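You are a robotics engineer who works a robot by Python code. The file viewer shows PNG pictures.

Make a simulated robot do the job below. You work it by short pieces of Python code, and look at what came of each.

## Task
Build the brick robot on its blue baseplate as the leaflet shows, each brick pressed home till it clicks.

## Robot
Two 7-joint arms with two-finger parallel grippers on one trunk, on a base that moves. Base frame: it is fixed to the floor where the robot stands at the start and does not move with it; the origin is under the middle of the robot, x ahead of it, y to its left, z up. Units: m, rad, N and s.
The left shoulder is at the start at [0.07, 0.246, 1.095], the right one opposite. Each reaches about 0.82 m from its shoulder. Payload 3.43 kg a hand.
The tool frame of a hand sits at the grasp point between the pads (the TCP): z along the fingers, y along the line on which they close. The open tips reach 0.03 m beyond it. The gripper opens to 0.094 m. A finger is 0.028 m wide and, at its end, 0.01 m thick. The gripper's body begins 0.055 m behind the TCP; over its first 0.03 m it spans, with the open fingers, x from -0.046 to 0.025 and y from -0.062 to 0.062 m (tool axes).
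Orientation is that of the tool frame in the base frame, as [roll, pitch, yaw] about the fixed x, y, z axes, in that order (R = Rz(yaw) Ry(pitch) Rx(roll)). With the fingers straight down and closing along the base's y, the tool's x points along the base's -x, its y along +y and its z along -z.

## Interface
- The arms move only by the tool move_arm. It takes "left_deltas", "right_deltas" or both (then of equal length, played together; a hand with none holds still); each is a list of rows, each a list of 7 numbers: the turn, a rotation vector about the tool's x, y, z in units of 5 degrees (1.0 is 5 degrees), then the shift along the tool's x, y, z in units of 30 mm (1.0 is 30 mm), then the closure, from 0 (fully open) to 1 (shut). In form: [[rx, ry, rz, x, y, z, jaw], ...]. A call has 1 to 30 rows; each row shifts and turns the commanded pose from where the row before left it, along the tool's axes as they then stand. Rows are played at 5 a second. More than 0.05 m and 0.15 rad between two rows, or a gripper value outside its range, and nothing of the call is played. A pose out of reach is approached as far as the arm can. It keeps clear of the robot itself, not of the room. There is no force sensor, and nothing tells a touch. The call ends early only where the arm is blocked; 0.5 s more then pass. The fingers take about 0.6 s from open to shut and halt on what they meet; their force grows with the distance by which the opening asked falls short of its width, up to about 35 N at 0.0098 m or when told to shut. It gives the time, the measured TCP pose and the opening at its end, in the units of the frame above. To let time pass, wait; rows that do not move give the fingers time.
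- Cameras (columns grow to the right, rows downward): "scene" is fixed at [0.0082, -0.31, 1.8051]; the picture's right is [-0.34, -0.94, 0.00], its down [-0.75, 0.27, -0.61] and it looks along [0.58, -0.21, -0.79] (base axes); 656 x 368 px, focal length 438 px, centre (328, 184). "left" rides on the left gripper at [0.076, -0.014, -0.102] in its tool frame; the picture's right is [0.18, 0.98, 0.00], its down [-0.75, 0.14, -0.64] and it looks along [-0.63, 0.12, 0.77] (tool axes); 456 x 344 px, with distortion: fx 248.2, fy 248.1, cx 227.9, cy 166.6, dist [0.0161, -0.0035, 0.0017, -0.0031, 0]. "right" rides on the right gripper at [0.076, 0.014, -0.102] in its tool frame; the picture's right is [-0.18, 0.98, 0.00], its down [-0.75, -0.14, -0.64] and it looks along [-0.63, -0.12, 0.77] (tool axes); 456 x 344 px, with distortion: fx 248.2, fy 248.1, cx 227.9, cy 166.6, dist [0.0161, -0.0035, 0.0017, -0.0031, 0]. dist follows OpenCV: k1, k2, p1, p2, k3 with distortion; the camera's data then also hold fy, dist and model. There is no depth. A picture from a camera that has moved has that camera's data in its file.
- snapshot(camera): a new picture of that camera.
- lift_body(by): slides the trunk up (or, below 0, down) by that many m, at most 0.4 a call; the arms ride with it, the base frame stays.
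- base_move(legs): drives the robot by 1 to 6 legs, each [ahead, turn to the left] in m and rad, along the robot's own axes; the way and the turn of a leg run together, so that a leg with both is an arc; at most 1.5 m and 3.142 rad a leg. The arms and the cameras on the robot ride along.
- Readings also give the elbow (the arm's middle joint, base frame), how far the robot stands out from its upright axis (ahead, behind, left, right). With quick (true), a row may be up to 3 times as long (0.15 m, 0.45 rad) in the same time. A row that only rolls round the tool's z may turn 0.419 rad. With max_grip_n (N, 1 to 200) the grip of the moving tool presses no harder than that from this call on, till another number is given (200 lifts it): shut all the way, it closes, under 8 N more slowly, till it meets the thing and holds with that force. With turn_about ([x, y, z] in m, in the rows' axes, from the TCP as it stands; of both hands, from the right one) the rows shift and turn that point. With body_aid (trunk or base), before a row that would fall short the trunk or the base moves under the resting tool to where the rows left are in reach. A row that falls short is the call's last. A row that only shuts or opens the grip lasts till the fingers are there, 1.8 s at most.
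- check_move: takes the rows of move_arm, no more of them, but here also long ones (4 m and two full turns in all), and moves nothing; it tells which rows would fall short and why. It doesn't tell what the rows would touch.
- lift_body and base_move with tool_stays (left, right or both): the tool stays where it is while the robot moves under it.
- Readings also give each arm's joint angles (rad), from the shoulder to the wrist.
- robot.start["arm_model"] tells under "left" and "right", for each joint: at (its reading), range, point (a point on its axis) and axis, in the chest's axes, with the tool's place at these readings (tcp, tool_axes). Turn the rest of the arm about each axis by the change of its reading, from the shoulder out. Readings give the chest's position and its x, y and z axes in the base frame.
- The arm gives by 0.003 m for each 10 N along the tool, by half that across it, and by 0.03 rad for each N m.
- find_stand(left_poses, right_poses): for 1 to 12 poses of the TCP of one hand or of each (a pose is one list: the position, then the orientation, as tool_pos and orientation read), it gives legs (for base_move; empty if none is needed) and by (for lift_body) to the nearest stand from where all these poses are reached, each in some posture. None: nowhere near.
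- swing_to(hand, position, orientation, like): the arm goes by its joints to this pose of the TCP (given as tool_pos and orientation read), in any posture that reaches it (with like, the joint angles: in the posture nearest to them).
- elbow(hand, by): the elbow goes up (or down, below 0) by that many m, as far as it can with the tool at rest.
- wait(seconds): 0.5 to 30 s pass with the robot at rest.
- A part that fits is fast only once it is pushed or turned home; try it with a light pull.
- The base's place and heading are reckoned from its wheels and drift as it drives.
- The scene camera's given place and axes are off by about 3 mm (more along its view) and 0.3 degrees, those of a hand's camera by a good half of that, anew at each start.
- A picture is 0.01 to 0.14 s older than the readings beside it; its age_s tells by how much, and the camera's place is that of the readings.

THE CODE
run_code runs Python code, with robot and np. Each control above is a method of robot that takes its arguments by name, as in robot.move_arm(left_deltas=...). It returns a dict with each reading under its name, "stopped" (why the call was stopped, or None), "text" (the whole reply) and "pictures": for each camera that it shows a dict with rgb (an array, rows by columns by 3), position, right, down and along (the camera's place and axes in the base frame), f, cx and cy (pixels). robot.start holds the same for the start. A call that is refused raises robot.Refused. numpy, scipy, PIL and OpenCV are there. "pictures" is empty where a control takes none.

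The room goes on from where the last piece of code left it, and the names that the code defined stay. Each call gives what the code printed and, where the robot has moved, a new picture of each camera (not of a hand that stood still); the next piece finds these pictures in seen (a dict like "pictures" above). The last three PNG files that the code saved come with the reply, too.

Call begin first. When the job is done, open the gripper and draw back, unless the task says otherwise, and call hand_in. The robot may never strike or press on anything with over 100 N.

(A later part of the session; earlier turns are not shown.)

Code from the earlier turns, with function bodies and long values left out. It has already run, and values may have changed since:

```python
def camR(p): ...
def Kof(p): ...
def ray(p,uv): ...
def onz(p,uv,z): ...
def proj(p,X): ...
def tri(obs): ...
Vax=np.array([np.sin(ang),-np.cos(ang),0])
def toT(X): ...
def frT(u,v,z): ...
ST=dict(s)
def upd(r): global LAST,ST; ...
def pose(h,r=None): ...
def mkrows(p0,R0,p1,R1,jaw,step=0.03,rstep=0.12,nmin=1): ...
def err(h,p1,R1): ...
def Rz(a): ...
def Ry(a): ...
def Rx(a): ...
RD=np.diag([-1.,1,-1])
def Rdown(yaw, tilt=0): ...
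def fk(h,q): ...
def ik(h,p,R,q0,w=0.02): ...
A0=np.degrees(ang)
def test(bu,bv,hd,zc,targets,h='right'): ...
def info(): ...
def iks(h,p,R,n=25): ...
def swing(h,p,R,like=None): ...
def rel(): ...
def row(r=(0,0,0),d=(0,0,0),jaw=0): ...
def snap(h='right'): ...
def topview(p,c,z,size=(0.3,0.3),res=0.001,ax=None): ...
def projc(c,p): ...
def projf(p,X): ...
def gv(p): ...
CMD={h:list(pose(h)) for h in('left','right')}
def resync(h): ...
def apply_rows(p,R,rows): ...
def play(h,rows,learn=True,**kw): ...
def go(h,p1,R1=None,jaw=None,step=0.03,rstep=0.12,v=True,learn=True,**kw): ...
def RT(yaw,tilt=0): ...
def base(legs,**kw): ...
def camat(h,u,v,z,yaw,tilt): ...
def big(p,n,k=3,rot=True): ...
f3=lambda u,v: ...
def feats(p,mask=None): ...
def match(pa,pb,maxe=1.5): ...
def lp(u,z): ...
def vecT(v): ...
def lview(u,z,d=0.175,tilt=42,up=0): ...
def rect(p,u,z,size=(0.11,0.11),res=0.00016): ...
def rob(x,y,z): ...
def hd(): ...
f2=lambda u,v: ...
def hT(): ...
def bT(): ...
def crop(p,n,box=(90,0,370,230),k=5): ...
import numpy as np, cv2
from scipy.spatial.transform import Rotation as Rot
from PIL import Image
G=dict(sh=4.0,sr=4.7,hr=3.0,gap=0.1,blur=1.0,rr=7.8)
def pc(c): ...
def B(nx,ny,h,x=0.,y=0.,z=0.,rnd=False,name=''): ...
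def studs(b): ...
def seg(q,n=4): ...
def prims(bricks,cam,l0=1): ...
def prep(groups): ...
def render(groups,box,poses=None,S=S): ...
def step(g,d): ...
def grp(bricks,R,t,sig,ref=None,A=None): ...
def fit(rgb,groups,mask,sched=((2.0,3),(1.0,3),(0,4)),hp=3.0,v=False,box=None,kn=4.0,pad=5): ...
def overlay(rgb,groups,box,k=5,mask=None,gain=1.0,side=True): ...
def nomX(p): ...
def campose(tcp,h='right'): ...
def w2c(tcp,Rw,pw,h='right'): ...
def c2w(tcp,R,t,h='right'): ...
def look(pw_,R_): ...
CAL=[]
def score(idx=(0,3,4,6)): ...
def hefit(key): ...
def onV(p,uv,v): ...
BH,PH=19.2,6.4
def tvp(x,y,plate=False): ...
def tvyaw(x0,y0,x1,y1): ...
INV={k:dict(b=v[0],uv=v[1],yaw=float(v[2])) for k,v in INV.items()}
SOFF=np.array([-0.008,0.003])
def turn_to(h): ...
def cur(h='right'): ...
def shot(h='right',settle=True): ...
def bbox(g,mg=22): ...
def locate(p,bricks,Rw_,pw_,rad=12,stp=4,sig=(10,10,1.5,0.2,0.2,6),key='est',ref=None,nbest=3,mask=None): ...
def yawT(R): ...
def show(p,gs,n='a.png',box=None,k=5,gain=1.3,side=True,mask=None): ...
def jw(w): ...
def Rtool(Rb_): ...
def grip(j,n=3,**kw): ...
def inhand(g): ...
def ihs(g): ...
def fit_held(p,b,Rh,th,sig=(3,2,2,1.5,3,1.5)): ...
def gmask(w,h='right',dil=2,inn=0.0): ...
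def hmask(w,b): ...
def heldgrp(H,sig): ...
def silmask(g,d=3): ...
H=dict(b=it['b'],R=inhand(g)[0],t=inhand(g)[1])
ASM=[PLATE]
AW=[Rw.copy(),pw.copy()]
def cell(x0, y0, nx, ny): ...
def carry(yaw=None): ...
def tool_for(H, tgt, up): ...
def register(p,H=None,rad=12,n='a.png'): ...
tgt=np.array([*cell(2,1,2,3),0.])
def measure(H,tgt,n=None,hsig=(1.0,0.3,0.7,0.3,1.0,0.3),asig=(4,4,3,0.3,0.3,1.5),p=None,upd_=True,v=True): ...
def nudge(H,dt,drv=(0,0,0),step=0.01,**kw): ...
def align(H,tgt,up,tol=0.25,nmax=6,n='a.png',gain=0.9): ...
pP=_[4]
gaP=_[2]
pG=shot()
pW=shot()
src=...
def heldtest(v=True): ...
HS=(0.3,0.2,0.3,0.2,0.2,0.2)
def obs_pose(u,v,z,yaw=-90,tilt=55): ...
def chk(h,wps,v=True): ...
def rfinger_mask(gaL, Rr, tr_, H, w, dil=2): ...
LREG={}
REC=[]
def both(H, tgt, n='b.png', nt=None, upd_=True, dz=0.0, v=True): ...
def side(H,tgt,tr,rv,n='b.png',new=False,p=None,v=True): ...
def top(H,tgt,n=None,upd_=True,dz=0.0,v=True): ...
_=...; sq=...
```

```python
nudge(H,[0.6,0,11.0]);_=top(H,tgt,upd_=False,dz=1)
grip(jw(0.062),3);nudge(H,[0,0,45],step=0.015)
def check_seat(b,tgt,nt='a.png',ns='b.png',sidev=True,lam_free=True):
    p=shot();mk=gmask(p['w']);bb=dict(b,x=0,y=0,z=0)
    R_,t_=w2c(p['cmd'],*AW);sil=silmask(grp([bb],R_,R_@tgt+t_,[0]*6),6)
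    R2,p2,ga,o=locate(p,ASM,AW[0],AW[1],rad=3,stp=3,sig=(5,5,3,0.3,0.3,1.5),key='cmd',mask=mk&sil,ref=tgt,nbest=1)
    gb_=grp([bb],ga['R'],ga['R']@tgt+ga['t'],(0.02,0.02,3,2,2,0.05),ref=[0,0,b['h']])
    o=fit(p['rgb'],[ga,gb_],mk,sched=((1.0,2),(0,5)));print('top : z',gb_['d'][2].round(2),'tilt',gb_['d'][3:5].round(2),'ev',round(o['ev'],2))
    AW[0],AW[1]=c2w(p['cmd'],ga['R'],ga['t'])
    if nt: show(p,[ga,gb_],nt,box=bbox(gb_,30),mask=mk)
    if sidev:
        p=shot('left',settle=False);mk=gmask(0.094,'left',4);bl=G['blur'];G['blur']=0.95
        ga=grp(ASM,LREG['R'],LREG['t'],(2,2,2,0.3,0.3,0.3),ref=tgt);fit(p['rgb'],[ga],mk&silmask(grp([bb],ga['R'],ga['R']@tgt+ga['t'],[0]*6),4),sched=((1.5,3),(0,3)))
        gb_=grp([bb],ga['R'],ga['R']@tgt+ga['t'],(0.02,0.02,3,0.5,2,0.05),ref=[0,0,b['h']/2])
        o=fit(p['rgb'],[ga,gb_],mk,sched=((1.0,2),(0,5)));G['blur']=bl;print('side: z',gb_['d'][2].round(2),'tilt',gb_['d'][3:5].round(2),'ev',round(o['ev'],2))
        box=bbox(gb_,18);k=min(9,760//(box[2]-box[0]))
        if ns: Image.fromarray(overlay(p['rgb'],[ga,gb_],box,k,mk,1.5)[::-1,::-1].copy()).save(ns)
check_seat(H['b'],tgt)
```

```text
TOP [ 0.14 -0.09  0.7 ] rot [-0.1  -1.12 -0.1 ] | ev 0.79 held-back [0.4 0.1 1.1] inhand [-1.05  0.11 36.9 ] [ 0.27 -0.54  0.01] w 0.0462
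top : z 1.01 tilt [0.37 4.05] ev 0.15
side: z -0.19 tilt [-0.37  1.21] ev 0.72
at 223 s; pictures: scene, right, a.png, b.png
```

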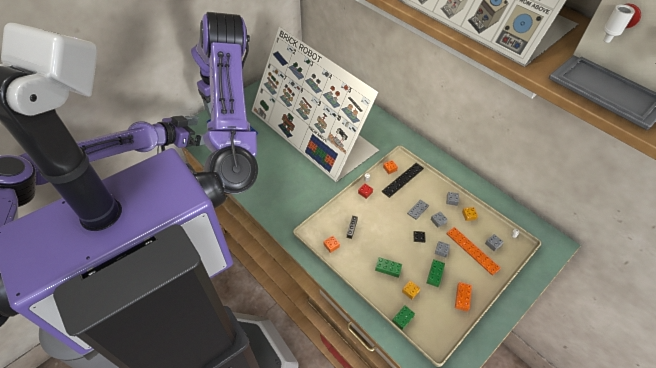

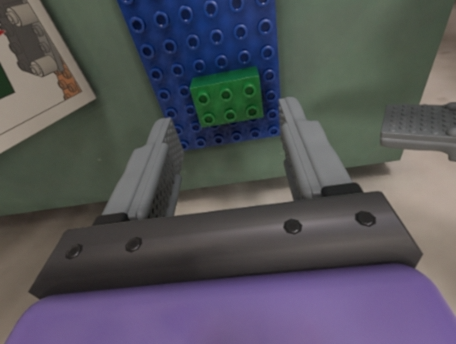

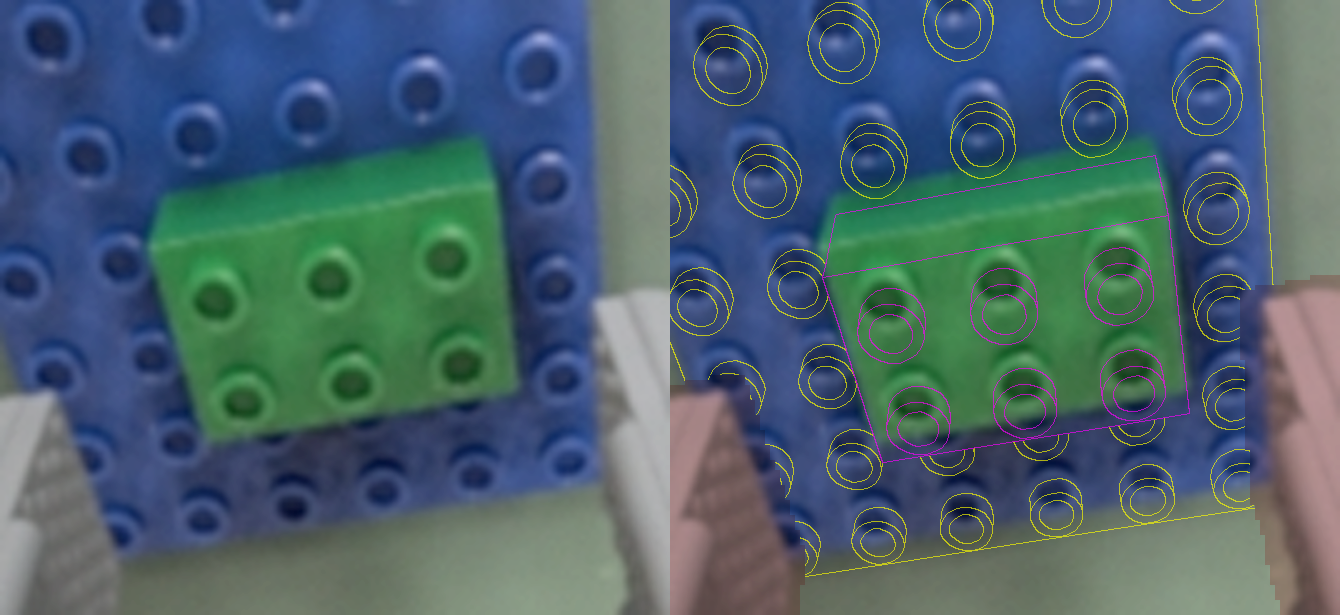

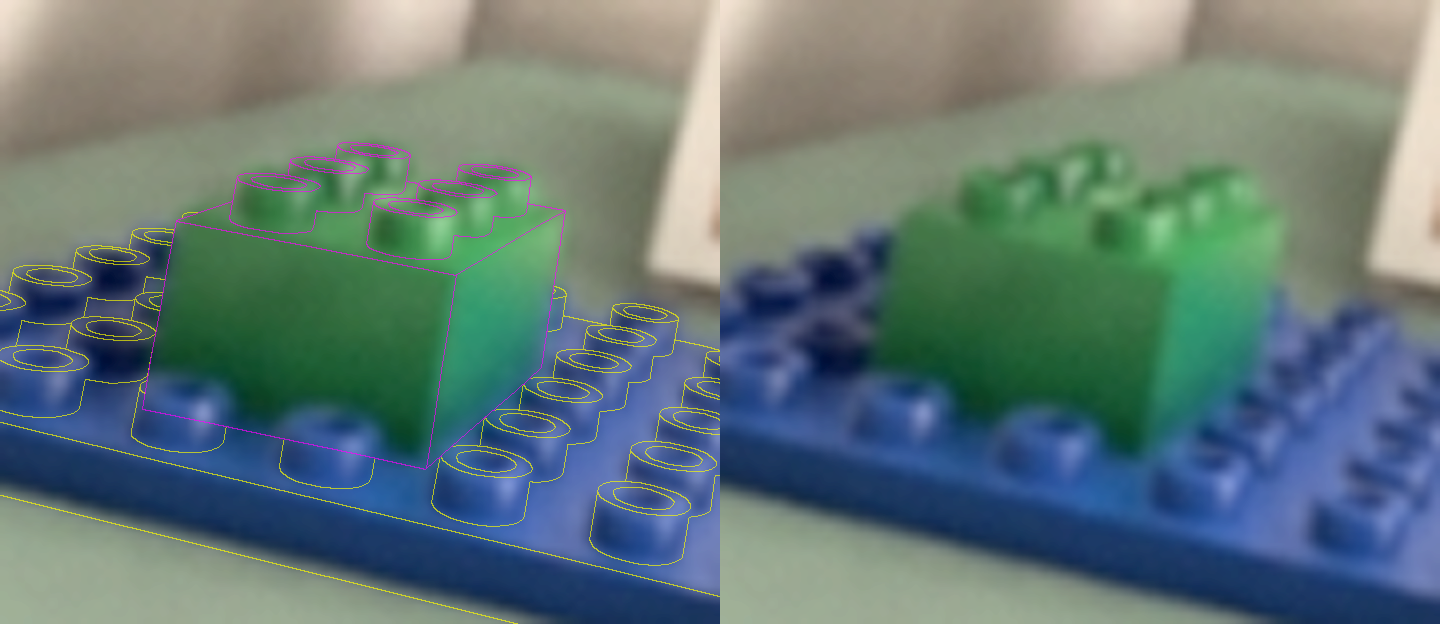

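```python
def reg(p,mk,ref,R_=None,p_=None,tries=((0,0,0),),good=0.62,bricks=None,sig=(6,6,3,0.3,0.3,1.5),v=False):
    R_=AW[0] if R_ is None else R_;p_=AW[1] if p_ is None else p_;bricks=bricks or ASM;res=[];box=None
    seq=list(tries)+[(dx,dy,0) for dx,dy in [(-3,0),(3,0),(0,3),(0,-3),(-3,3),(3,-3),(3,3),(-3,-3),(-6,0),(6,0),(0,6),(0,-6),(6,6),(-6,-6),(6,-6),(-6,6)]]
    for d in seq:
        g=grp(bricks,*w2c(p['cmd'],R_,p_+R_@np.array(d)/1000),sig,ref=ref)
        if box is None: box=bbox(g,22)
        o=fit(p['rgb'],[g],mk,sched=((2.5,3),(1.0,3),(0,1)),box=box);res.append((o['cost'],len(res),g,o))
        if v: print(d,round(o['ev'],2),round(o['cost']),g['d'].round(1))
        if o['ev']>good: return g,o
    return min(res)[2:]
def check_seat(b,tgt,nt='a.png'):
    p=shot();mk=gmask(p['w']);bb=dict(b,x=0,y=0,z=0)
    ga,o=reg(p,mk,tgt,bricks=ASM+[dict(b,x=tgt[0],y=tgt[1],z=tgt[2])])
    ga=grp(ASM,ga['R'],ga['t'],(5,5,3,0.3,0.3,1.5),ref=tgt)
    gb_=grp([bb],ga['R'],ga['R']@tgt+ga['t'],(0.001,0.3,3,0.001,0.001,1.0),ref=[0,0,b['h']])
    o=fit(p['rgb'],[ga,gb_],mk,sched=((1.0,2),(0,5)))
    tr=ga['R'].T@(gb_['t']-ga['t'])-tgt;rv=Rot.from_matrix(ga['R'].T@gb_['R']).as_rotvec(degrees=True)
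    rayd=ga['R'].T@(gb_['t']+gb_['R']@[0,0,b['h']]);rayd/=-rayd[2]
    print('seat: rel',tr.round(2),'-> z if x=0:',round(tr[2]+tr[0]/rayd[0],2),'rot',rv.round(2),'ev',round(o['ev'],2))
    if o['ev']>0.5: AW[0],AW[1]=c2w(p['cmd'],ga['R'],ga['t'])
    if nt: show(p,[ga,gb_],nt,box=bbox(gb_,30),mask=mk)
    return p
AW[1]=frT(-0.1752,0.1510,0.7663);AW[0]=Rz(A0-1.35)
p=check_seat(H['b'],tgt);print(toT(AW[1]))
go('right',tool_for(H,tgt+[-45,0,0],45)[0],learn=False,v=False);p=check_seat(H['b'],tgt,'b.png');print(toT(AW[1]))
```

```text
seat: rel [-0.01 -0.05  0.16] -> z if x=0: 0.14 rot [ 0.1  -0.11  0.  ] ev 0.79
[-0.1766  0.1504  0.7671]
seat: rel [-0.01 -0.04  0.  ] -> z if x=0: -0.01 rot [-0.02 -0.01  0.09] ev 0.77
[-0.1762  0.1506  0.7663]
at 225 s; pictures: scene, right, a.png, b.png
```

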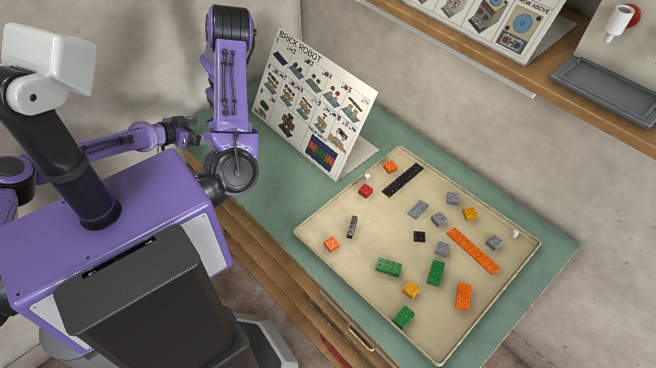

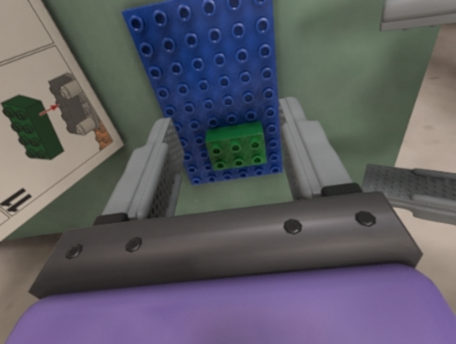

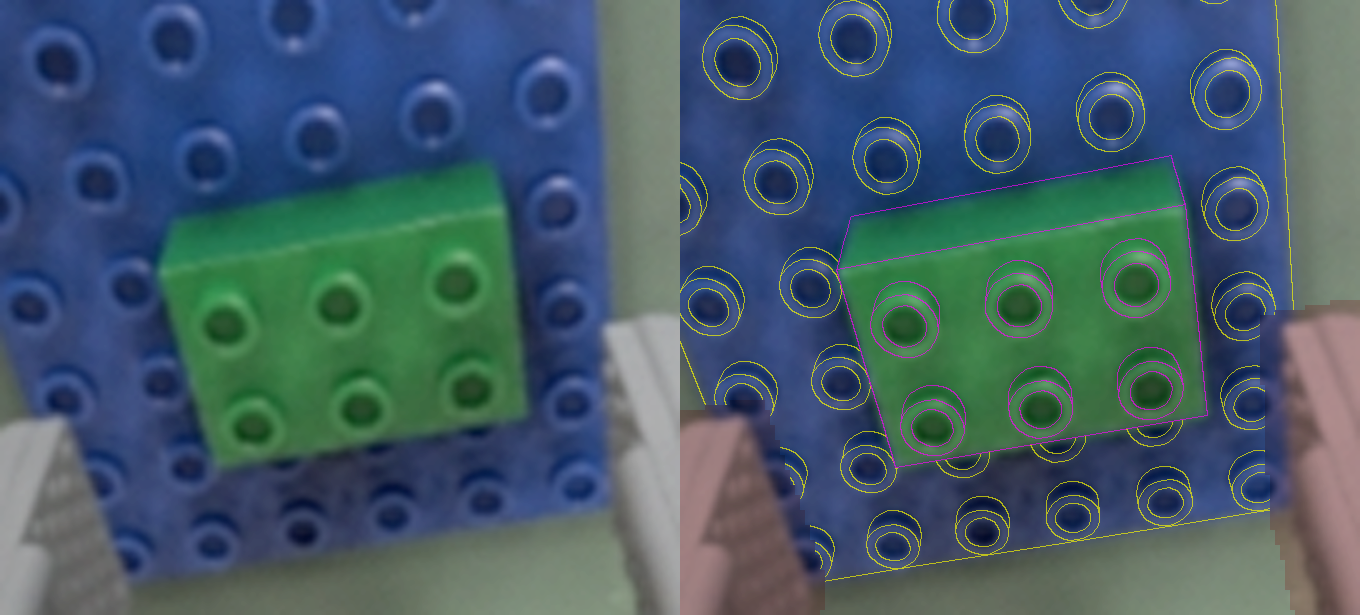

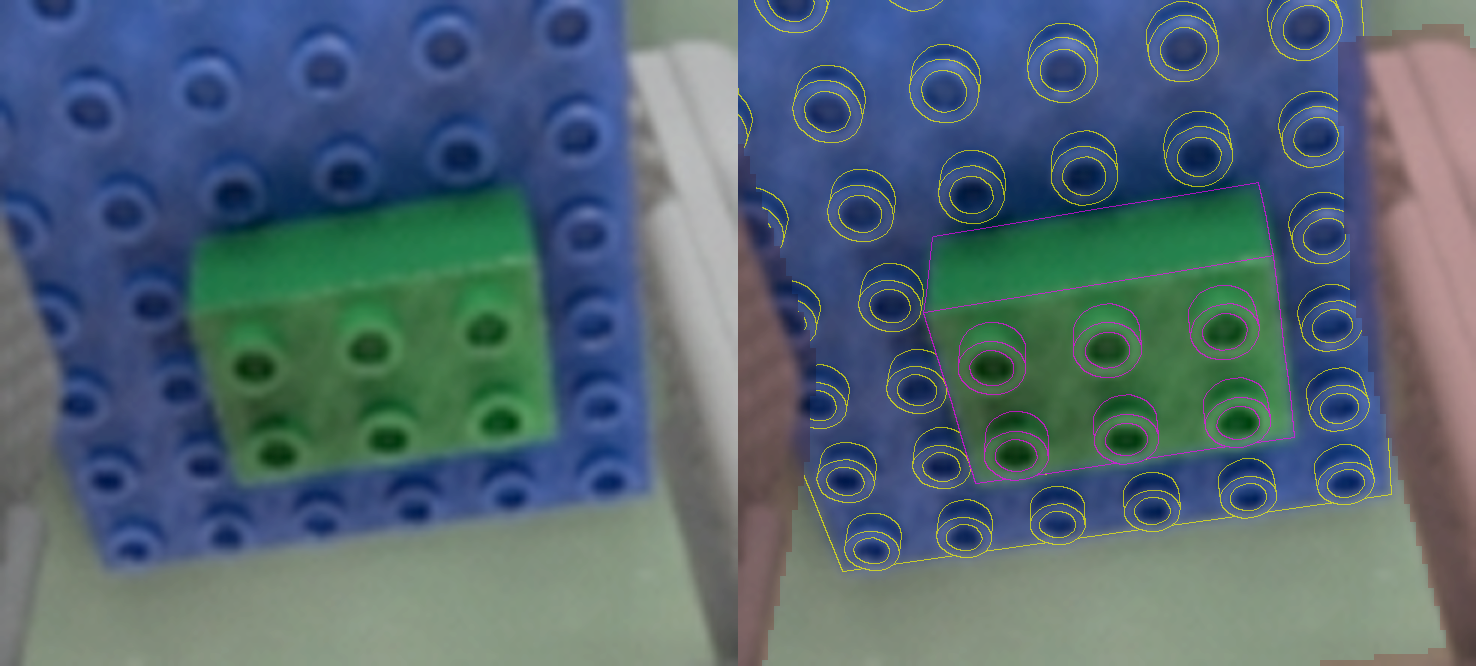

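```python
pSeatHeld=_[2]['p'];gaSeat=_[2]['ga']
H0=dict(b=H['b'],R=RD.copy(),t=np.array([0,0,38.5]))
go('right',*tool_for(H0,tgt,25),learn=False,v=False);p=check_seat(H['b'],tgt,None)
go('right',*tool_for(H0,tgt,0),learn=False,v=False,step=0.01);p=check_seat(H['b'],tgt,None)
go('right',*tool_for(H0,tgt,0),learn=False,v=False)
grip(jw(0.051),2);grip(1,6,max_grip_n=4);print(ST['right_grip_width'])
l0=shot('left');r0=shot(settle=False)
nudge(H0,[0,0,3.5]);l1=shot('left');r1=shot(settle=False)
nudge(H0,[0,0,-3.5]);l2=shot('left');r2=shot(settle=False)
grip(jw(0.062),3)
cr=lambda p:cv2.resize(p['rgb'][0:100,125:360],None,fx=4,fy=4,interpolation=cv2.INTER_CUBIC)[::-1,::-1]
Image.fromarray(np.vstack([cr(l0),cr(l1),cr(l2)])).save('a.png')
Image.fromarray(np.hstack([cv2.resize(p['rgb'][0:210,100:330],None,fx=2,fy=2,interpolation=cv2.INTER_CUBIC) for p in (r0,r1,r2)])).save('b.png')
```

```text
seat: rel [-0.02 -0.06  0.1 ] -> z if x=0: 0.07 rot [ 0.13 -0.08 -0.05] ev 0.77
seat: rel [-0.   -0.08  0.09] -> z if x=0: 0.09 rot [ 0.04 -0.11 -0.08] ev 0.78
0.0473
at 235 s; pictures: scene, right, a.png, b.png
```

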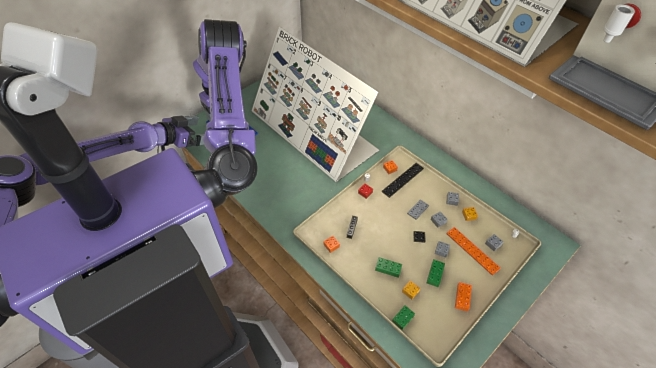

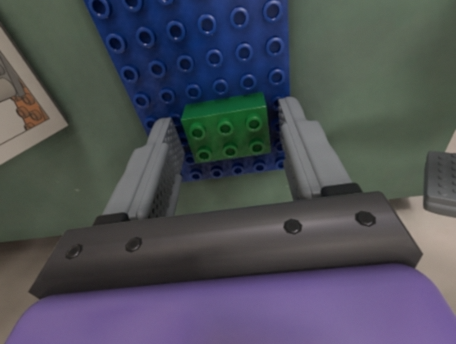

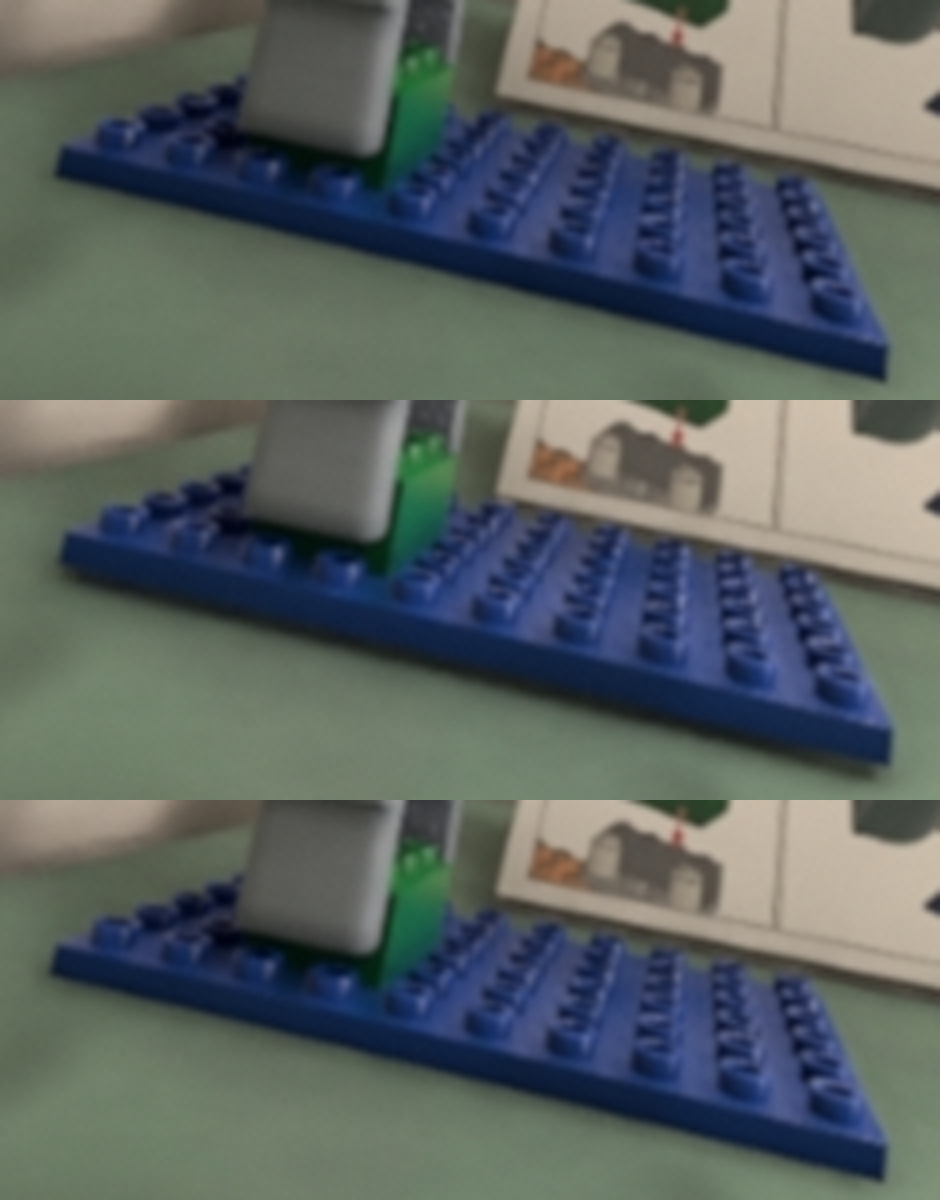

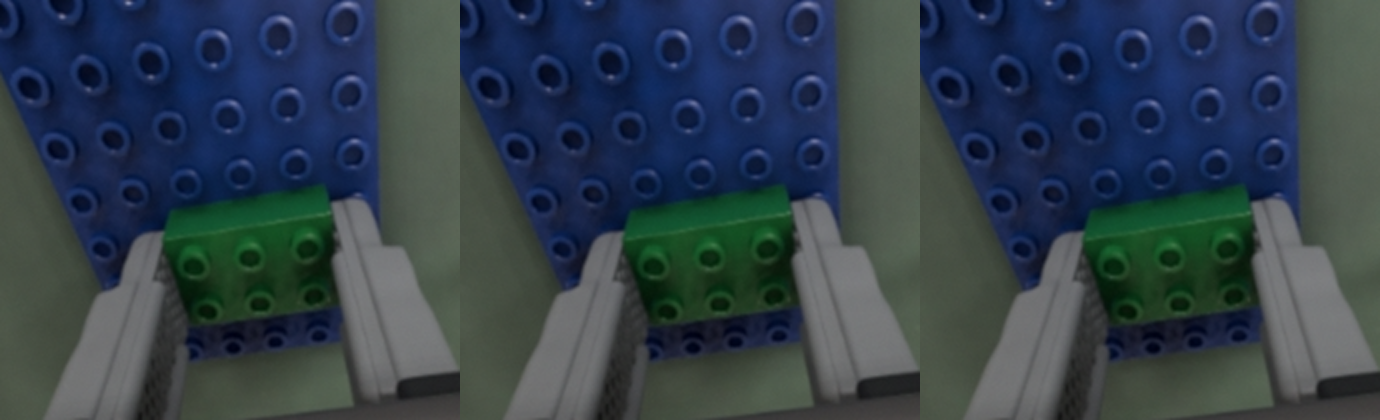

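```python
upd(robot.wait(seconds=0.5));print(ST['stands out'],hT())
bx,by,bh=ST['robot x, y, heading'];print('tcp robot frame',Rz(-np.degrees(bh))@(CMD['right'][0]-[bx,by,0]),'left',Rz(-np.degrees(bh))@(CMD['left'][0]-[bx,by,0]))
# wall: features on it seen in the calibration views
XX=np.vstack([x for x in [match(CAL[4],CAL[3]),match(CAL[4],CAL[2]),match(CAL[4],CAL[7]),match(CAL[3],CAL[8]),match(CAL[6],CAL[4])] if len(x)])
print(XX[XX[:,0]>-0.08].round(3))
for uv in [(160,152),(300,140)]: print('table edge',toT(onz(CAL[4],uv,0.760)))
crop(CAL[4],'a.png',(100,100,340,230),5)
print(toT(AW[1]))
```

```text
[0.59, 0.272, 0.313, 0.465] -8.108339877312112
tcp robot frame [ 0.5367 -0.416   0.8033] left [ 0.4767 -0.3156  0.8452]
[[ 0.062  0.493  0.56 ]
 [ 0.043  0.302  0.517]
 [ 0.065  0.272  0.594]
 [ 0.736  0.425  0.201]
 [-0.063  0.208  0.728]
 [-0.066  0.189  0.732]
 [-0.027  0.12   0.629]
 [ 0.001  0.12   0.647]
 [-0.08   0.109  0.736]
 [ 0.297  0.056  0.404]
 [ 0.297  0.056  0.404]
 [ 0.009  0.093  0.653]
 [-0.026  0.087  0.629]
 [ 0.344  0.014  0.218]]
table edge [-0.0332  0.2471  0.76  ]
table edge [-0.0105  0.0492  0.76  ]
[-0.176   0.1503  0.7647]
at 235 s; pictures: scene, a.png
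```

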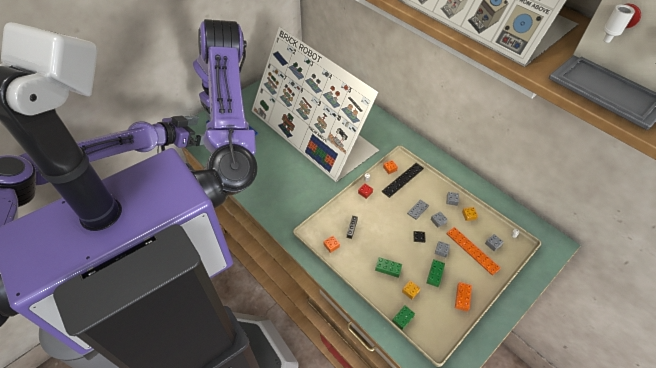

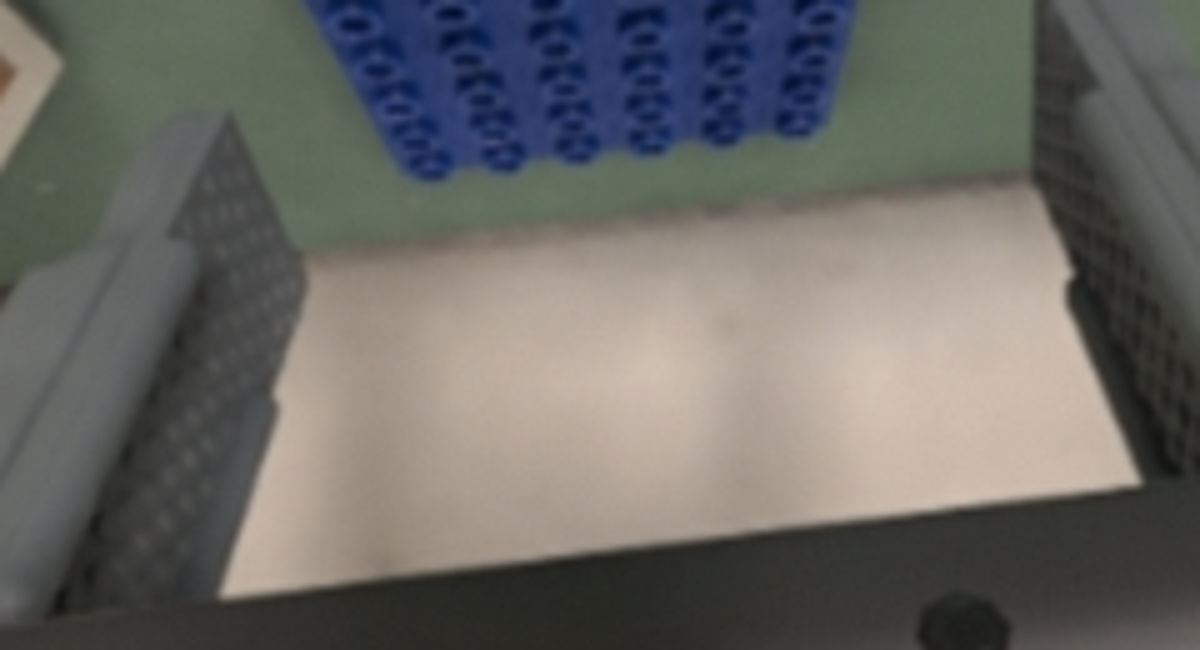

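```python
grip(jw(0.062),1,max_grip_n=200);nudge(H0,[0,0,50],step=0.015)
src=src.replace("z0,z1=b['z'],b['z']+b['h']","z0,z1=b['z']+G['bev'],b['z']+b['h']-G['bt']")
Gs=dict(G);exec(src);G.update(Gs);G['bev']=0;G['bt']=0;open('bv.py','w').write(src)
gt=dict(R=gaSeat['R'],t=gaSeat['R']@tgt+gaSeat['t']);print('truth',*ihs(gt))
PS=[('green',pG,None),('white',pW,None)]+[('hover',r[0][4],r[0][2]) for r in REC[:2]]+[('plate',pP,gaP),('seat',pSeatHeld,gaSeat)]
def heldtest(v=True,sig=(3,0.3,3,0.3,2,0.3)):
    tot=0;out=[]
    for nm,p,ga0 in PS:
        gh=heldgrp(dict(b=H['b'],R=inhand(gt)[0],t=inhand(gt)[1]),sig);gs=[gh] if ga0 is None else [grp(ASM,ga0['R'],ga0['t'],[0]*6),gh]
        o=fit(p['rgb'],gs,hmask(0,H['b']),sched=((1,2),(0,6)),pad=4,box=(165,75,290,185));tot+=o['cost'];a,b=ihs(gh);out.append([a[0],a[2],b[1]])
    out=np.array(out);print('   cost',round(tot),'x',out[:,0],'z',out[:,1],'pitch',out[:,2])
for bev,bt,gap in [(0,0,0.2),(0.5,0,0.2),(1.0,0,0.2),(0,0,0.4),(0.5,0,0.35),(0.3,0.3,0.2),(0.5,0.5,0.2),(0.5,0.3,0.35)]:
    G.update(bev=bev,bt=bt,gap=gap);print(bev,bt,gap);heldtest()
G.update(bev=0,bt=0,gap=0.2)
```

```text
truth [ 0.34  0.43 35.59] [ 0.17  0.59 -0.09]
0 0 0.2
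   cost -32415 x [-0.93 -1.24 -0.94 -1.16 -1.06 -0.98] z [37.03 37.41 37.   37.47 36.46 36.15] pitch [ 1.11  0.78  0.84  0.97 -0.96 -2.06]
0.5 0 0.2
   cost -32301 x [-0.49 -0.84 -0.56 -0.66 -0.75 -0.67] z [36.55 36.99 36.85 37.04 36.26 35.9 ] pitch [ 1.47  1.15  1.57  1.54 -0.57 -1.73]
1.0 0 0.2
   cost -31936 x [-0.14 -0.31 -0.1  -0.2  -0.36 -0.43] z [36.2  36.46 36.53 36.71 35.83 35.63] pitch [ 1.8   1.66  2.13  2.11 -0.34 -1.6 ]
0 0 0.4
   cost -32819 x [-0.58 -0.88 -0.45 -0.56 -0.61 -0.64] z [36.26 36.73 36.29 36.51 35.93 35.63] pitch [ 0.5   0.28  0.67  0.68 -0.71 -2.05]
0.5 0 0.35
   cost -32427 x [-0.34 -0.48 -0.18 -0.2  -0.39 -0.41] z [36.14 36.39 36.32 36.37 35.81 35.49] pitch [ 1.    0.88  1.41  1.38 -0.4  -1.72]
0.3 0.3 0.2
   cost -31473 x [-0.59 -0.83 -0.74 -0.75 -0.77 -0.71] z [36.4  36.8  36.93 36.99 35.95 35.71] pitch [ 1.39  1.29  1.17  1.52 -1.28 -2.07]
0.5 0.5 0.2
   cost -30223 x [-0.41 -0.91 -0.38 -0.57 -0.55 -0.73] z [36.04 36.73 36.34 36.89 35.59 35.63] pitch [ 1.44  0.92  0.75  1.77 -1.38 -2.22]
0.5 0.3 0.35
   cost -31307 x [-0.12 -0.61 -0.14 -0.18 -0.34 -0.41] z [35.61 36.37 36.32 36.39 35.5  35.33] pitch [ 1.14  0.9   1.66  1.79 -0.85 -1.96]
at 237 s; pictures: scene, right
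```

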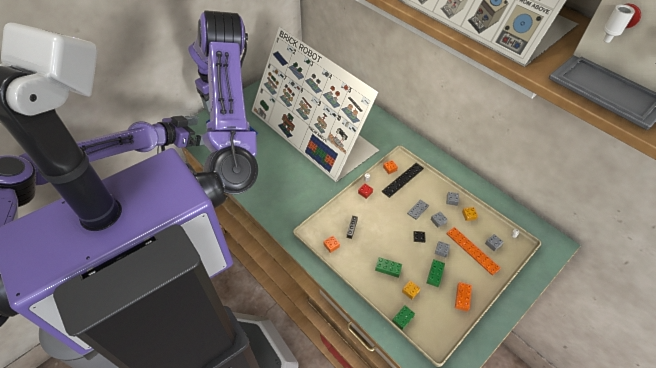

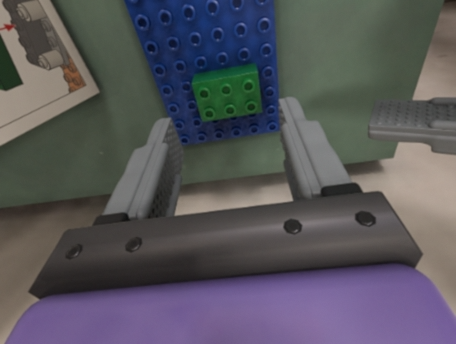

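```python
G.update(gap=0.45,bev=0.15,bt=0)
ASM.append(dict(H['b'],x=32.,y=8.,z=0.,name='g23a'));INV.pop('g23a');ZT=0.7645
def rel_R(): return Rz(hd())
def left_park():
    Rp=Rdown(hd()-79,60)
    if toT(CMD['left'][0])[1]>-0.05:
        p0=CMD['left'][0];go('left',p0-0.09*Vax+[0,0,0.05],v=False)
    return go('left',rob(0.425,-0.03,1.0),Rp)
def left_obs(tz=0.0,u=-0.21,v=-0.09,dz=0.064,yaw=-87):
    z=AW[1][2]+tz/1000+dz;a=toT(AW[1]);u=u+a[0]+0.176;v=v+a[1]-0.1505
    w3=obs_pose(u,v,z,yaw,60);w1=obs_pose(u-0.02,v-0.09,max(z+0.05,0.9),yaw,60)
    if not chk('left',[w1,w3],v=False): chk('left',[w1,w3]);raise RuntimeError('left obs')
    go('left',*w1,v=False);go('left',*w3);LREG.clear()
def turn_to(h):
    r=upd(robot.base_move(legs=[[0.,float(np.radians(h-hT()))]]));resync('left');resync('right')
    print('base',bT().round(3),'hd',round(hT(),1))
def shoulder(h): 
    a=np.radians(-h);f=np.array([np.cos(a),np.sin(a)]);r=np.array([-np.sin(a),np.cos(a)]);return bT()+0.07*f+0.246*r
def best_heading(uv):
    c=[]
    for h in range(-90,-25,5):
        d=uv-shoulder(h);dist=np.linalg.norm(d);br=-np.degrees(np.arctan2(d[1],d[0]))-h
        c.append((abs(dist-0.42)*200+max(0,abs(br+35)-20)*0.3+abs(h+45)*0.05,h,round(dist,3),round(br)))
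    return min(c)[1:]
def boxpts(c,yaw,hx,hy,n=9):
    a=np.radians(-yaw);ex_=np.array([np.cos(a),np.sin(a)]);ey_=np.array([np.sin(a),-np.cos(a)])
    s_=np.linspace(-1,1,n);P_=np.array([(x*hx,y*hy) for x in s_ for y in s_ if abs(x)==1 or abs(y)==1]);return c+P_[:,:1]*ex_+P_[:,1:]*ey_,ex_,ey_
def clearance(name,yaw,w):
    it=INV[name];_,ex_,ey_=boxpts(it['uv'],yaw,0,0);best=(1,'')
    for sg in (1,-1):
        F_=boxpts(it['uv']+sg*ey_*(w/2+0.0065),yaw,0.015,0.0065)[0]
        for k,o in INV.items():
            if k==name: continue
            _,a,b=boxpts(o['uv'],o['yaw'],0,0);d=np.hypot(np.maximum(abs((F_-o['uv'])@a)-o['b']['nx']*.008,0),np.maximum(abs((F_-o['uv'])@b)-o['b']['ny']*.008,0)).min()
            best=min(best,(d,k))
        best=min(best,(min((-0.632-F_[:,0]).min(),(F_[:,0]+1.105).min(),(F_[:,1]-0.024).min(),(0.462-F_[:,1]).min()),'rim'))
    return round(best[0]*1000,1),best[1]
for k,it_ in INV.items():
    b=it_['b'];print(k,best_heading(it_['uv']+SOFF),[(round(it_['yaw']+a),clearance(k,it_['yaw']+a,(b['ny'] if a==0 else b['nx'])*0.016+0.012)) for a in (0,90) if (a==0 or b['nx']<=4)])
left_park();carry()
```

```text
g23b (-90, np.float64(0.351), -22) [(0, (np.float64(-18.5), 'rim')), (90, (np.float64(9.5), 'rim'))]
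grA (-45, np.float64(0.563), -58) [(34, (np.float64(0.6), 'rim')), (124, (np.float64(5.9), 'rim'))]
grB (-60, np.float64(0.597), -54) [(-4, (np.float64(9.0), 'o210')), (86, (np.float64(28.0), 'o210'))]
grC (-50, np.float64(0.488), -55) [(-11, (np.float64(21.9), 'k22')), (79, (np.float64(5.5), 'o210'))]
grD (-55, np.float64(0.448), -57) [(20, (np.float64(7.5), 'g24a')), (110, (np.float64(11.9), 'k22'))]
o22a (-90, np.float64(0.37), 21) [(-7, (np.float64(6.9), 'rim')), (83, (np.float64(24.1), 'rim'))]
o22b (-30, np.float64(0.484), -58) [(-14, (np.float64(0.7), 'rim')), (76, (np.float64(-13.6), 'rim'))]
yA (-50, np.float64(0.577), -57) [(52, (np.float64(8.2), 'grA')), (142, (np.float64(11.2), 'rim'))]
yB (-90, np.float64(0.407), -14) [(4, (np.float64(9.1), 'g24a')), (94, (np.float64(9.9), 'g24b'))]
g24a (-70, np.float64(0.424), -41) [(-65, (np.float64(22.9), 'o24')), (25, (np.float64(7.4), 'grD'))]
g24b (-90, np.float64(0.402), -3) [(25, (np.float64(37.5), 'yB')), (115, (np.float64(11.5), 'yB'))]
o24 (-65, np.float64(0.453), -59) [(-59, (np.float64(11.3), 'rim')), (31, (np.float64(9.9), 'rim'))]
k14 (-85, np.float64(0.42), 12) [(-59, (np.float64(32.2), 'o22a')), (31, (np.float64(11.4), 'o22a'))]
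k210 (-35, np.float64(0.485), -57) [(-91, (np.float64(2.8), 'o22b'))]
o210 (-60, np.float64(0.533), -53) [(-6, (np.float64(9.0), 'grB'))]
gr24 (-45, np.float64(0.457), -55) [(-87, (np.float64(10.1), 'grC')), (3, (np.float64(25.7), 'k22'))]
k22 (-55, np.float64(0.418), -49) [(42, (np.float64(20.9), 'gr24')), (132, (np.float64(13.5), 'grD'))]
wA (-35, np.float64(0.415), -47) [(0, (np.float64(-14.0), 'rim')), (90, (np.float64(-26.0), 'rim'))]
wB (-55, np.float64(0.661), -60) [(0, (np.float64(-15.0), 'rim')), (90, (np.float64(-3.0), 'rim'))]
red (-55, np.float64(0.425), -21) [(2, (np.float64(7.8), 'wA')), (92, (np.float64(-2.5), 'rim'))]
left T [-0.2   -0.255  1.   ] err [ 0.8  2.8 -1.8] [-0.06  0.02  0.28] elbow [-0.29 -0.73  1.19] q [ 2.09  0.78  1.03  2.18 -0.84 -0.25 -0.44]
right T [-0.314  0.082  1.   ] err [-0.8  2.6 -0.5] [-0.04 -0.4  -0.14] elbow [-0.61  0.2   1.09] q [2.6  1.65 0.87 2.23 0.82 2.37 2.72]
at 245 s; pictures: scene, right, left
```

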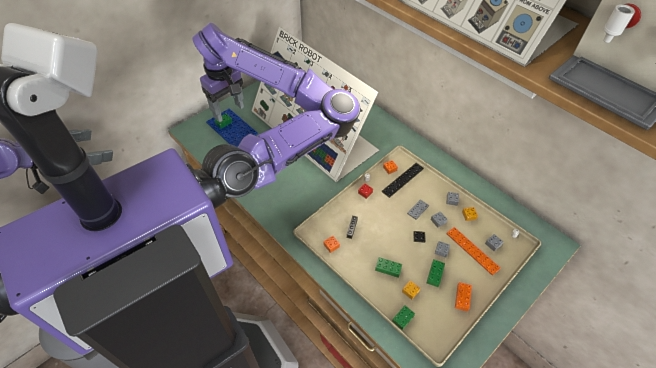

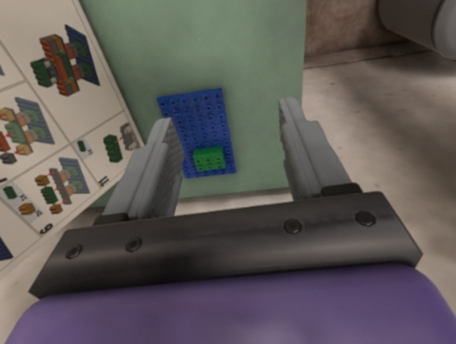

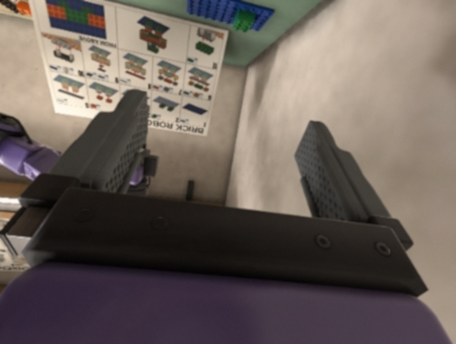

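```python
def tray_go(p1,R1,jaw=None):
    # across at a safe height, then down
    p0,R0=CMD['right'];zs=0.92;wps=[]
    if p0[2]<0.86 and np.linalg.norm((p1-p0)[:2])>0.02: wps.append((np.r_[p0[:2],0.875],R0));zs=0.875
    elif p0[2]<zs: zs=max(p0[2],0.86)
    wps+=[(np.r_[p1[:2],max(zs,p1[2])],R1),(p1,R1)]
    if not chk('right',wps,v=False): chk('right',wps);raise RuntimeError('reach')
    for i,w in enumerate(wps):
        r=go('right',*w,jaw=jaw,v=(i==len(wps)-1))
        if r.get('bad'): raise RuntimeError('short')
def look_at(b,uv,yaw,n='a.png',rad=12,back=0.0,zz=0.86):
    pw_=frT(*uv,ZT);Rb_=Rz(A0+yaw)
    tray_go(np.r_[pw_[:2],zz]-back*Rb_[:,0],RT(yaw),jaw=jw(b['ny']*0.016+0.03))
    p=shot();R_,p_,g,o=locate(p,[b],Rb_,pw_,rad=rad,stp=3,sig=(10,10,1.5,0.2,0.2,0.01 if b['rnd'] else 6),key='cmd',nbest=4)
    print('seen',toT(p_).round(4),'yaw',round(yawT(R_),1),'ev',round(o['ev'],2),'shift',(toT(p_)[:2]-uv).round(4))
    if n: show(p,[g],n,box=bbox(g,30))
    return R_,p_,o
def grasp(b,Rb_,pb_,tip=7.5,xoff=0.0,extra=0.014,n='b.png',tilt=0,force=200):
    # xoff: brick centre along the tool's x (mm)
    w=b['ny']*0.016;sg=(4,4,1.5,0.2,0.2,0.01 if b['rnd'] else 3)
    def tp(up):
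        Rt=Rdown(A0+yawT(Rb_),tilt);return pb_+[0,0,(tip+up)/1000]-Rt@np.array([xoff/1000,0,0.03]),Rt
    def refit():
        p=shot();R_,p_,g,o=locate(p,[b],Rb_,pb_,rad=2,stp=2,sig=sg,key='cmd',nbest=2,mask=gmask(p['w'],dil=1));return R_,p_,g,o,p
    go('right',*tp(b['h']+9-tip+2),jaw=jw(w+extra),learn=False,v=False);Rb_,pb_,g,o,p=refit()
    if o['ev']<0.45: show(p,[g],n);raise RuntimeError('poor fit %.2f'%o['ev'])
    go('right',*tp(3),step=0.012,learn=False,v=False);Rb_,pb_,g,o,p=refit()
    go('right',*tp(0),learn=False,v=False);Rb_,pb_,g,o,p=refit();t_,r_=ihs(g);print('before grip',t_,r_,'ev',round(o['ev'],2),'T',toT(pb_).round(4))
    if abs(t_[1])>1.0 or abs(t_[0]-xoff)>1.5 or abs(t_[2]-30-tip)>1.0:
        go('right',*tp(0),learn=False,v=False);Rb_,pb_,g,o,p=refit();t_,r_=ihs(g);print('before grip',t_,r_,'ev',round(o['ev'],2))
    grip(jw(w+0.003),2);grip(1,3,max_grip_n=force)
    R_,t_=inhand(g);t_[1]=0.3;rv=Rot.from_matrix(R_@RD.T).as_rotvec();H=dict(b=b,R=Rot.from_rotvec([np.radians(0.25),rv[1],0]).as_matrix()@RD,t=t_)
    go('right',CMD['right'][0]+[0,0,0.06],learn=False,v=False)
    p=shot();gh=heldgrp(H,(1.5,0.3,0.6,0.2,0.5,0.01 if b['rnd'] else 0.3));o=fit(p['rgb'],[gh],hmask(0,b),sched=((1.5,3),(0,6)),pad=4)
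    H['R'],H['t']=inhand(gh);print('held',*ihs(gh),'ev',round(o['ev'],2),'w',p['w'])
    if n: show(p,[gh],n,mask=hmask(0,b))
    return H
turn_to(-80)
Rb,pb,o=look_at(B(3,2,BH),INV['g23b']['uv']+SOFF,-90)
```

```text
base [-0.617 -0.345] hd -78.9
right T [-0.993  0.052  0.86 ] err [-1.7 -0.9 -1.3] [ 0.17 -0.09 -0.08] elbow [-1.11 -0.25  0.98] q [2.42 2.14 0.78 2.26 0.4  2.28 2.76]
seen [-0.9899  0.0524  0.7672] yaw -87.5 ev 0.72 shift [0.0031 0.0009]
at 253 s; pictures: scene, right, left, a.png
```

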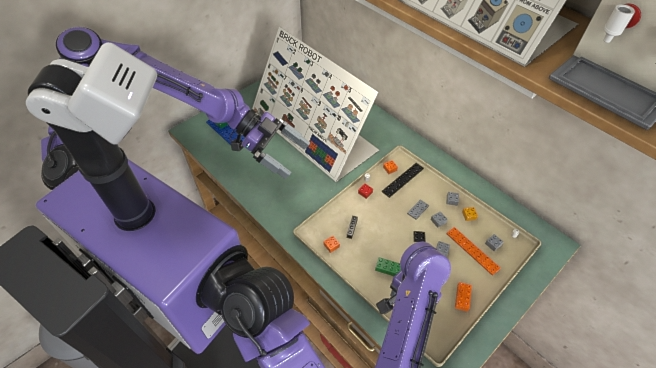

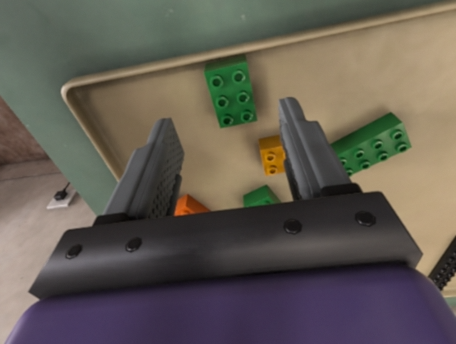

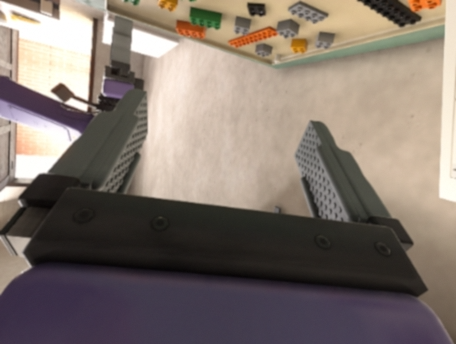

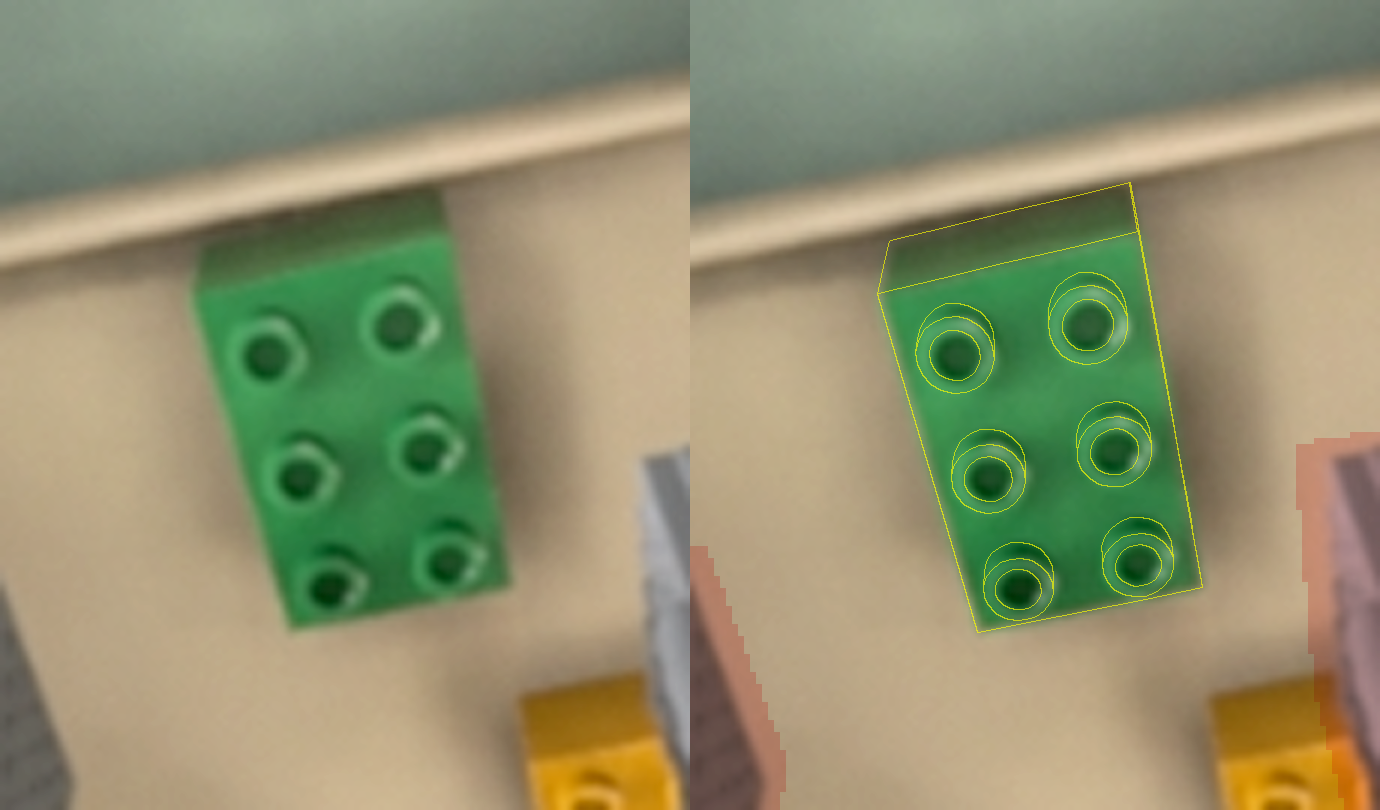

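```python
def setdown(H,uv,yaw,z0):
    Rb_=Rz(A0+yaw);Rt=Rb_@H['R'].T;p1=frT(*uv,z0)-Rt@H['t']/1000
    tray_go(p1+[0,0,0.03],Rt);go('right',p1+[0,0,0.004],Rt,learn=False,v=False,step=0.012);go('right',p1+[0,0,-0.0008],Rt,learn=False,v=False,step=0.003)
    upd(robot.wait(seconds=0.5));grip(jw(H['b']['ny']*0.016+0.016),3);go('right',p1+[0,0,0.06],Rt,learn=False,v=False)
H=grasp(B(3,2,BH),Rb,pb)
setdown(H,(-0.81,0.215),-85,0.7655)
Rb,pb,o=look_at(B(2,3,BH),np.array([-0.81,0.215]),5)
H=grasp(B(2,3,BH),Rb,pb,tip=8,n='c.png')
```

```text
before grip [-0.47 -0.23 37.82] [-0.89  0.19  0.05] ev 0.52 T [-0.9906  0.0519  0.7692]
held [-1.21  0.32 38.6 ] [ 0.13 -0.18  0.42] ev 0.87 w 0.0306
5 right hand would fall short: row 2, 3, 4, 5 (row 2: joint 1, 7 at its end (1 is at the shoulder); short by 0.034 m and 0.0 rad; another posture of the arm reaches the las
Traceback (most recent call last):
  File "code64", line 7, in <module>
    setdown(H,(-0.81,0.215),-85,0.7655)
    ~~~~~~~^^^^^^^^^^^^^^^^^^^^^^^^^^^^
  File "code64", line 4, in setdown
    tray_go(p1+[0,0,0.03],Rt);go('right',p1+[0,0,0.004],Rt,learn=False,v=False,step=0.012);go('right',p1+[0,0,-0.0008],Rt,learn=False,v=False,step=0.003)
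    ~~~~~~~^^^^^^^^^^^^^^^^^^
  File "code63", line 8, in tray_go
    if not chk('right',wps,v=False): chk('right',wps);raise RuntimeError('reach')
                                                      ^^^^^^^^^^^^^^^^^^^^^^^^^^^
RuntimeError: reach
at 261 s; pictures: scene, right, b.png
```

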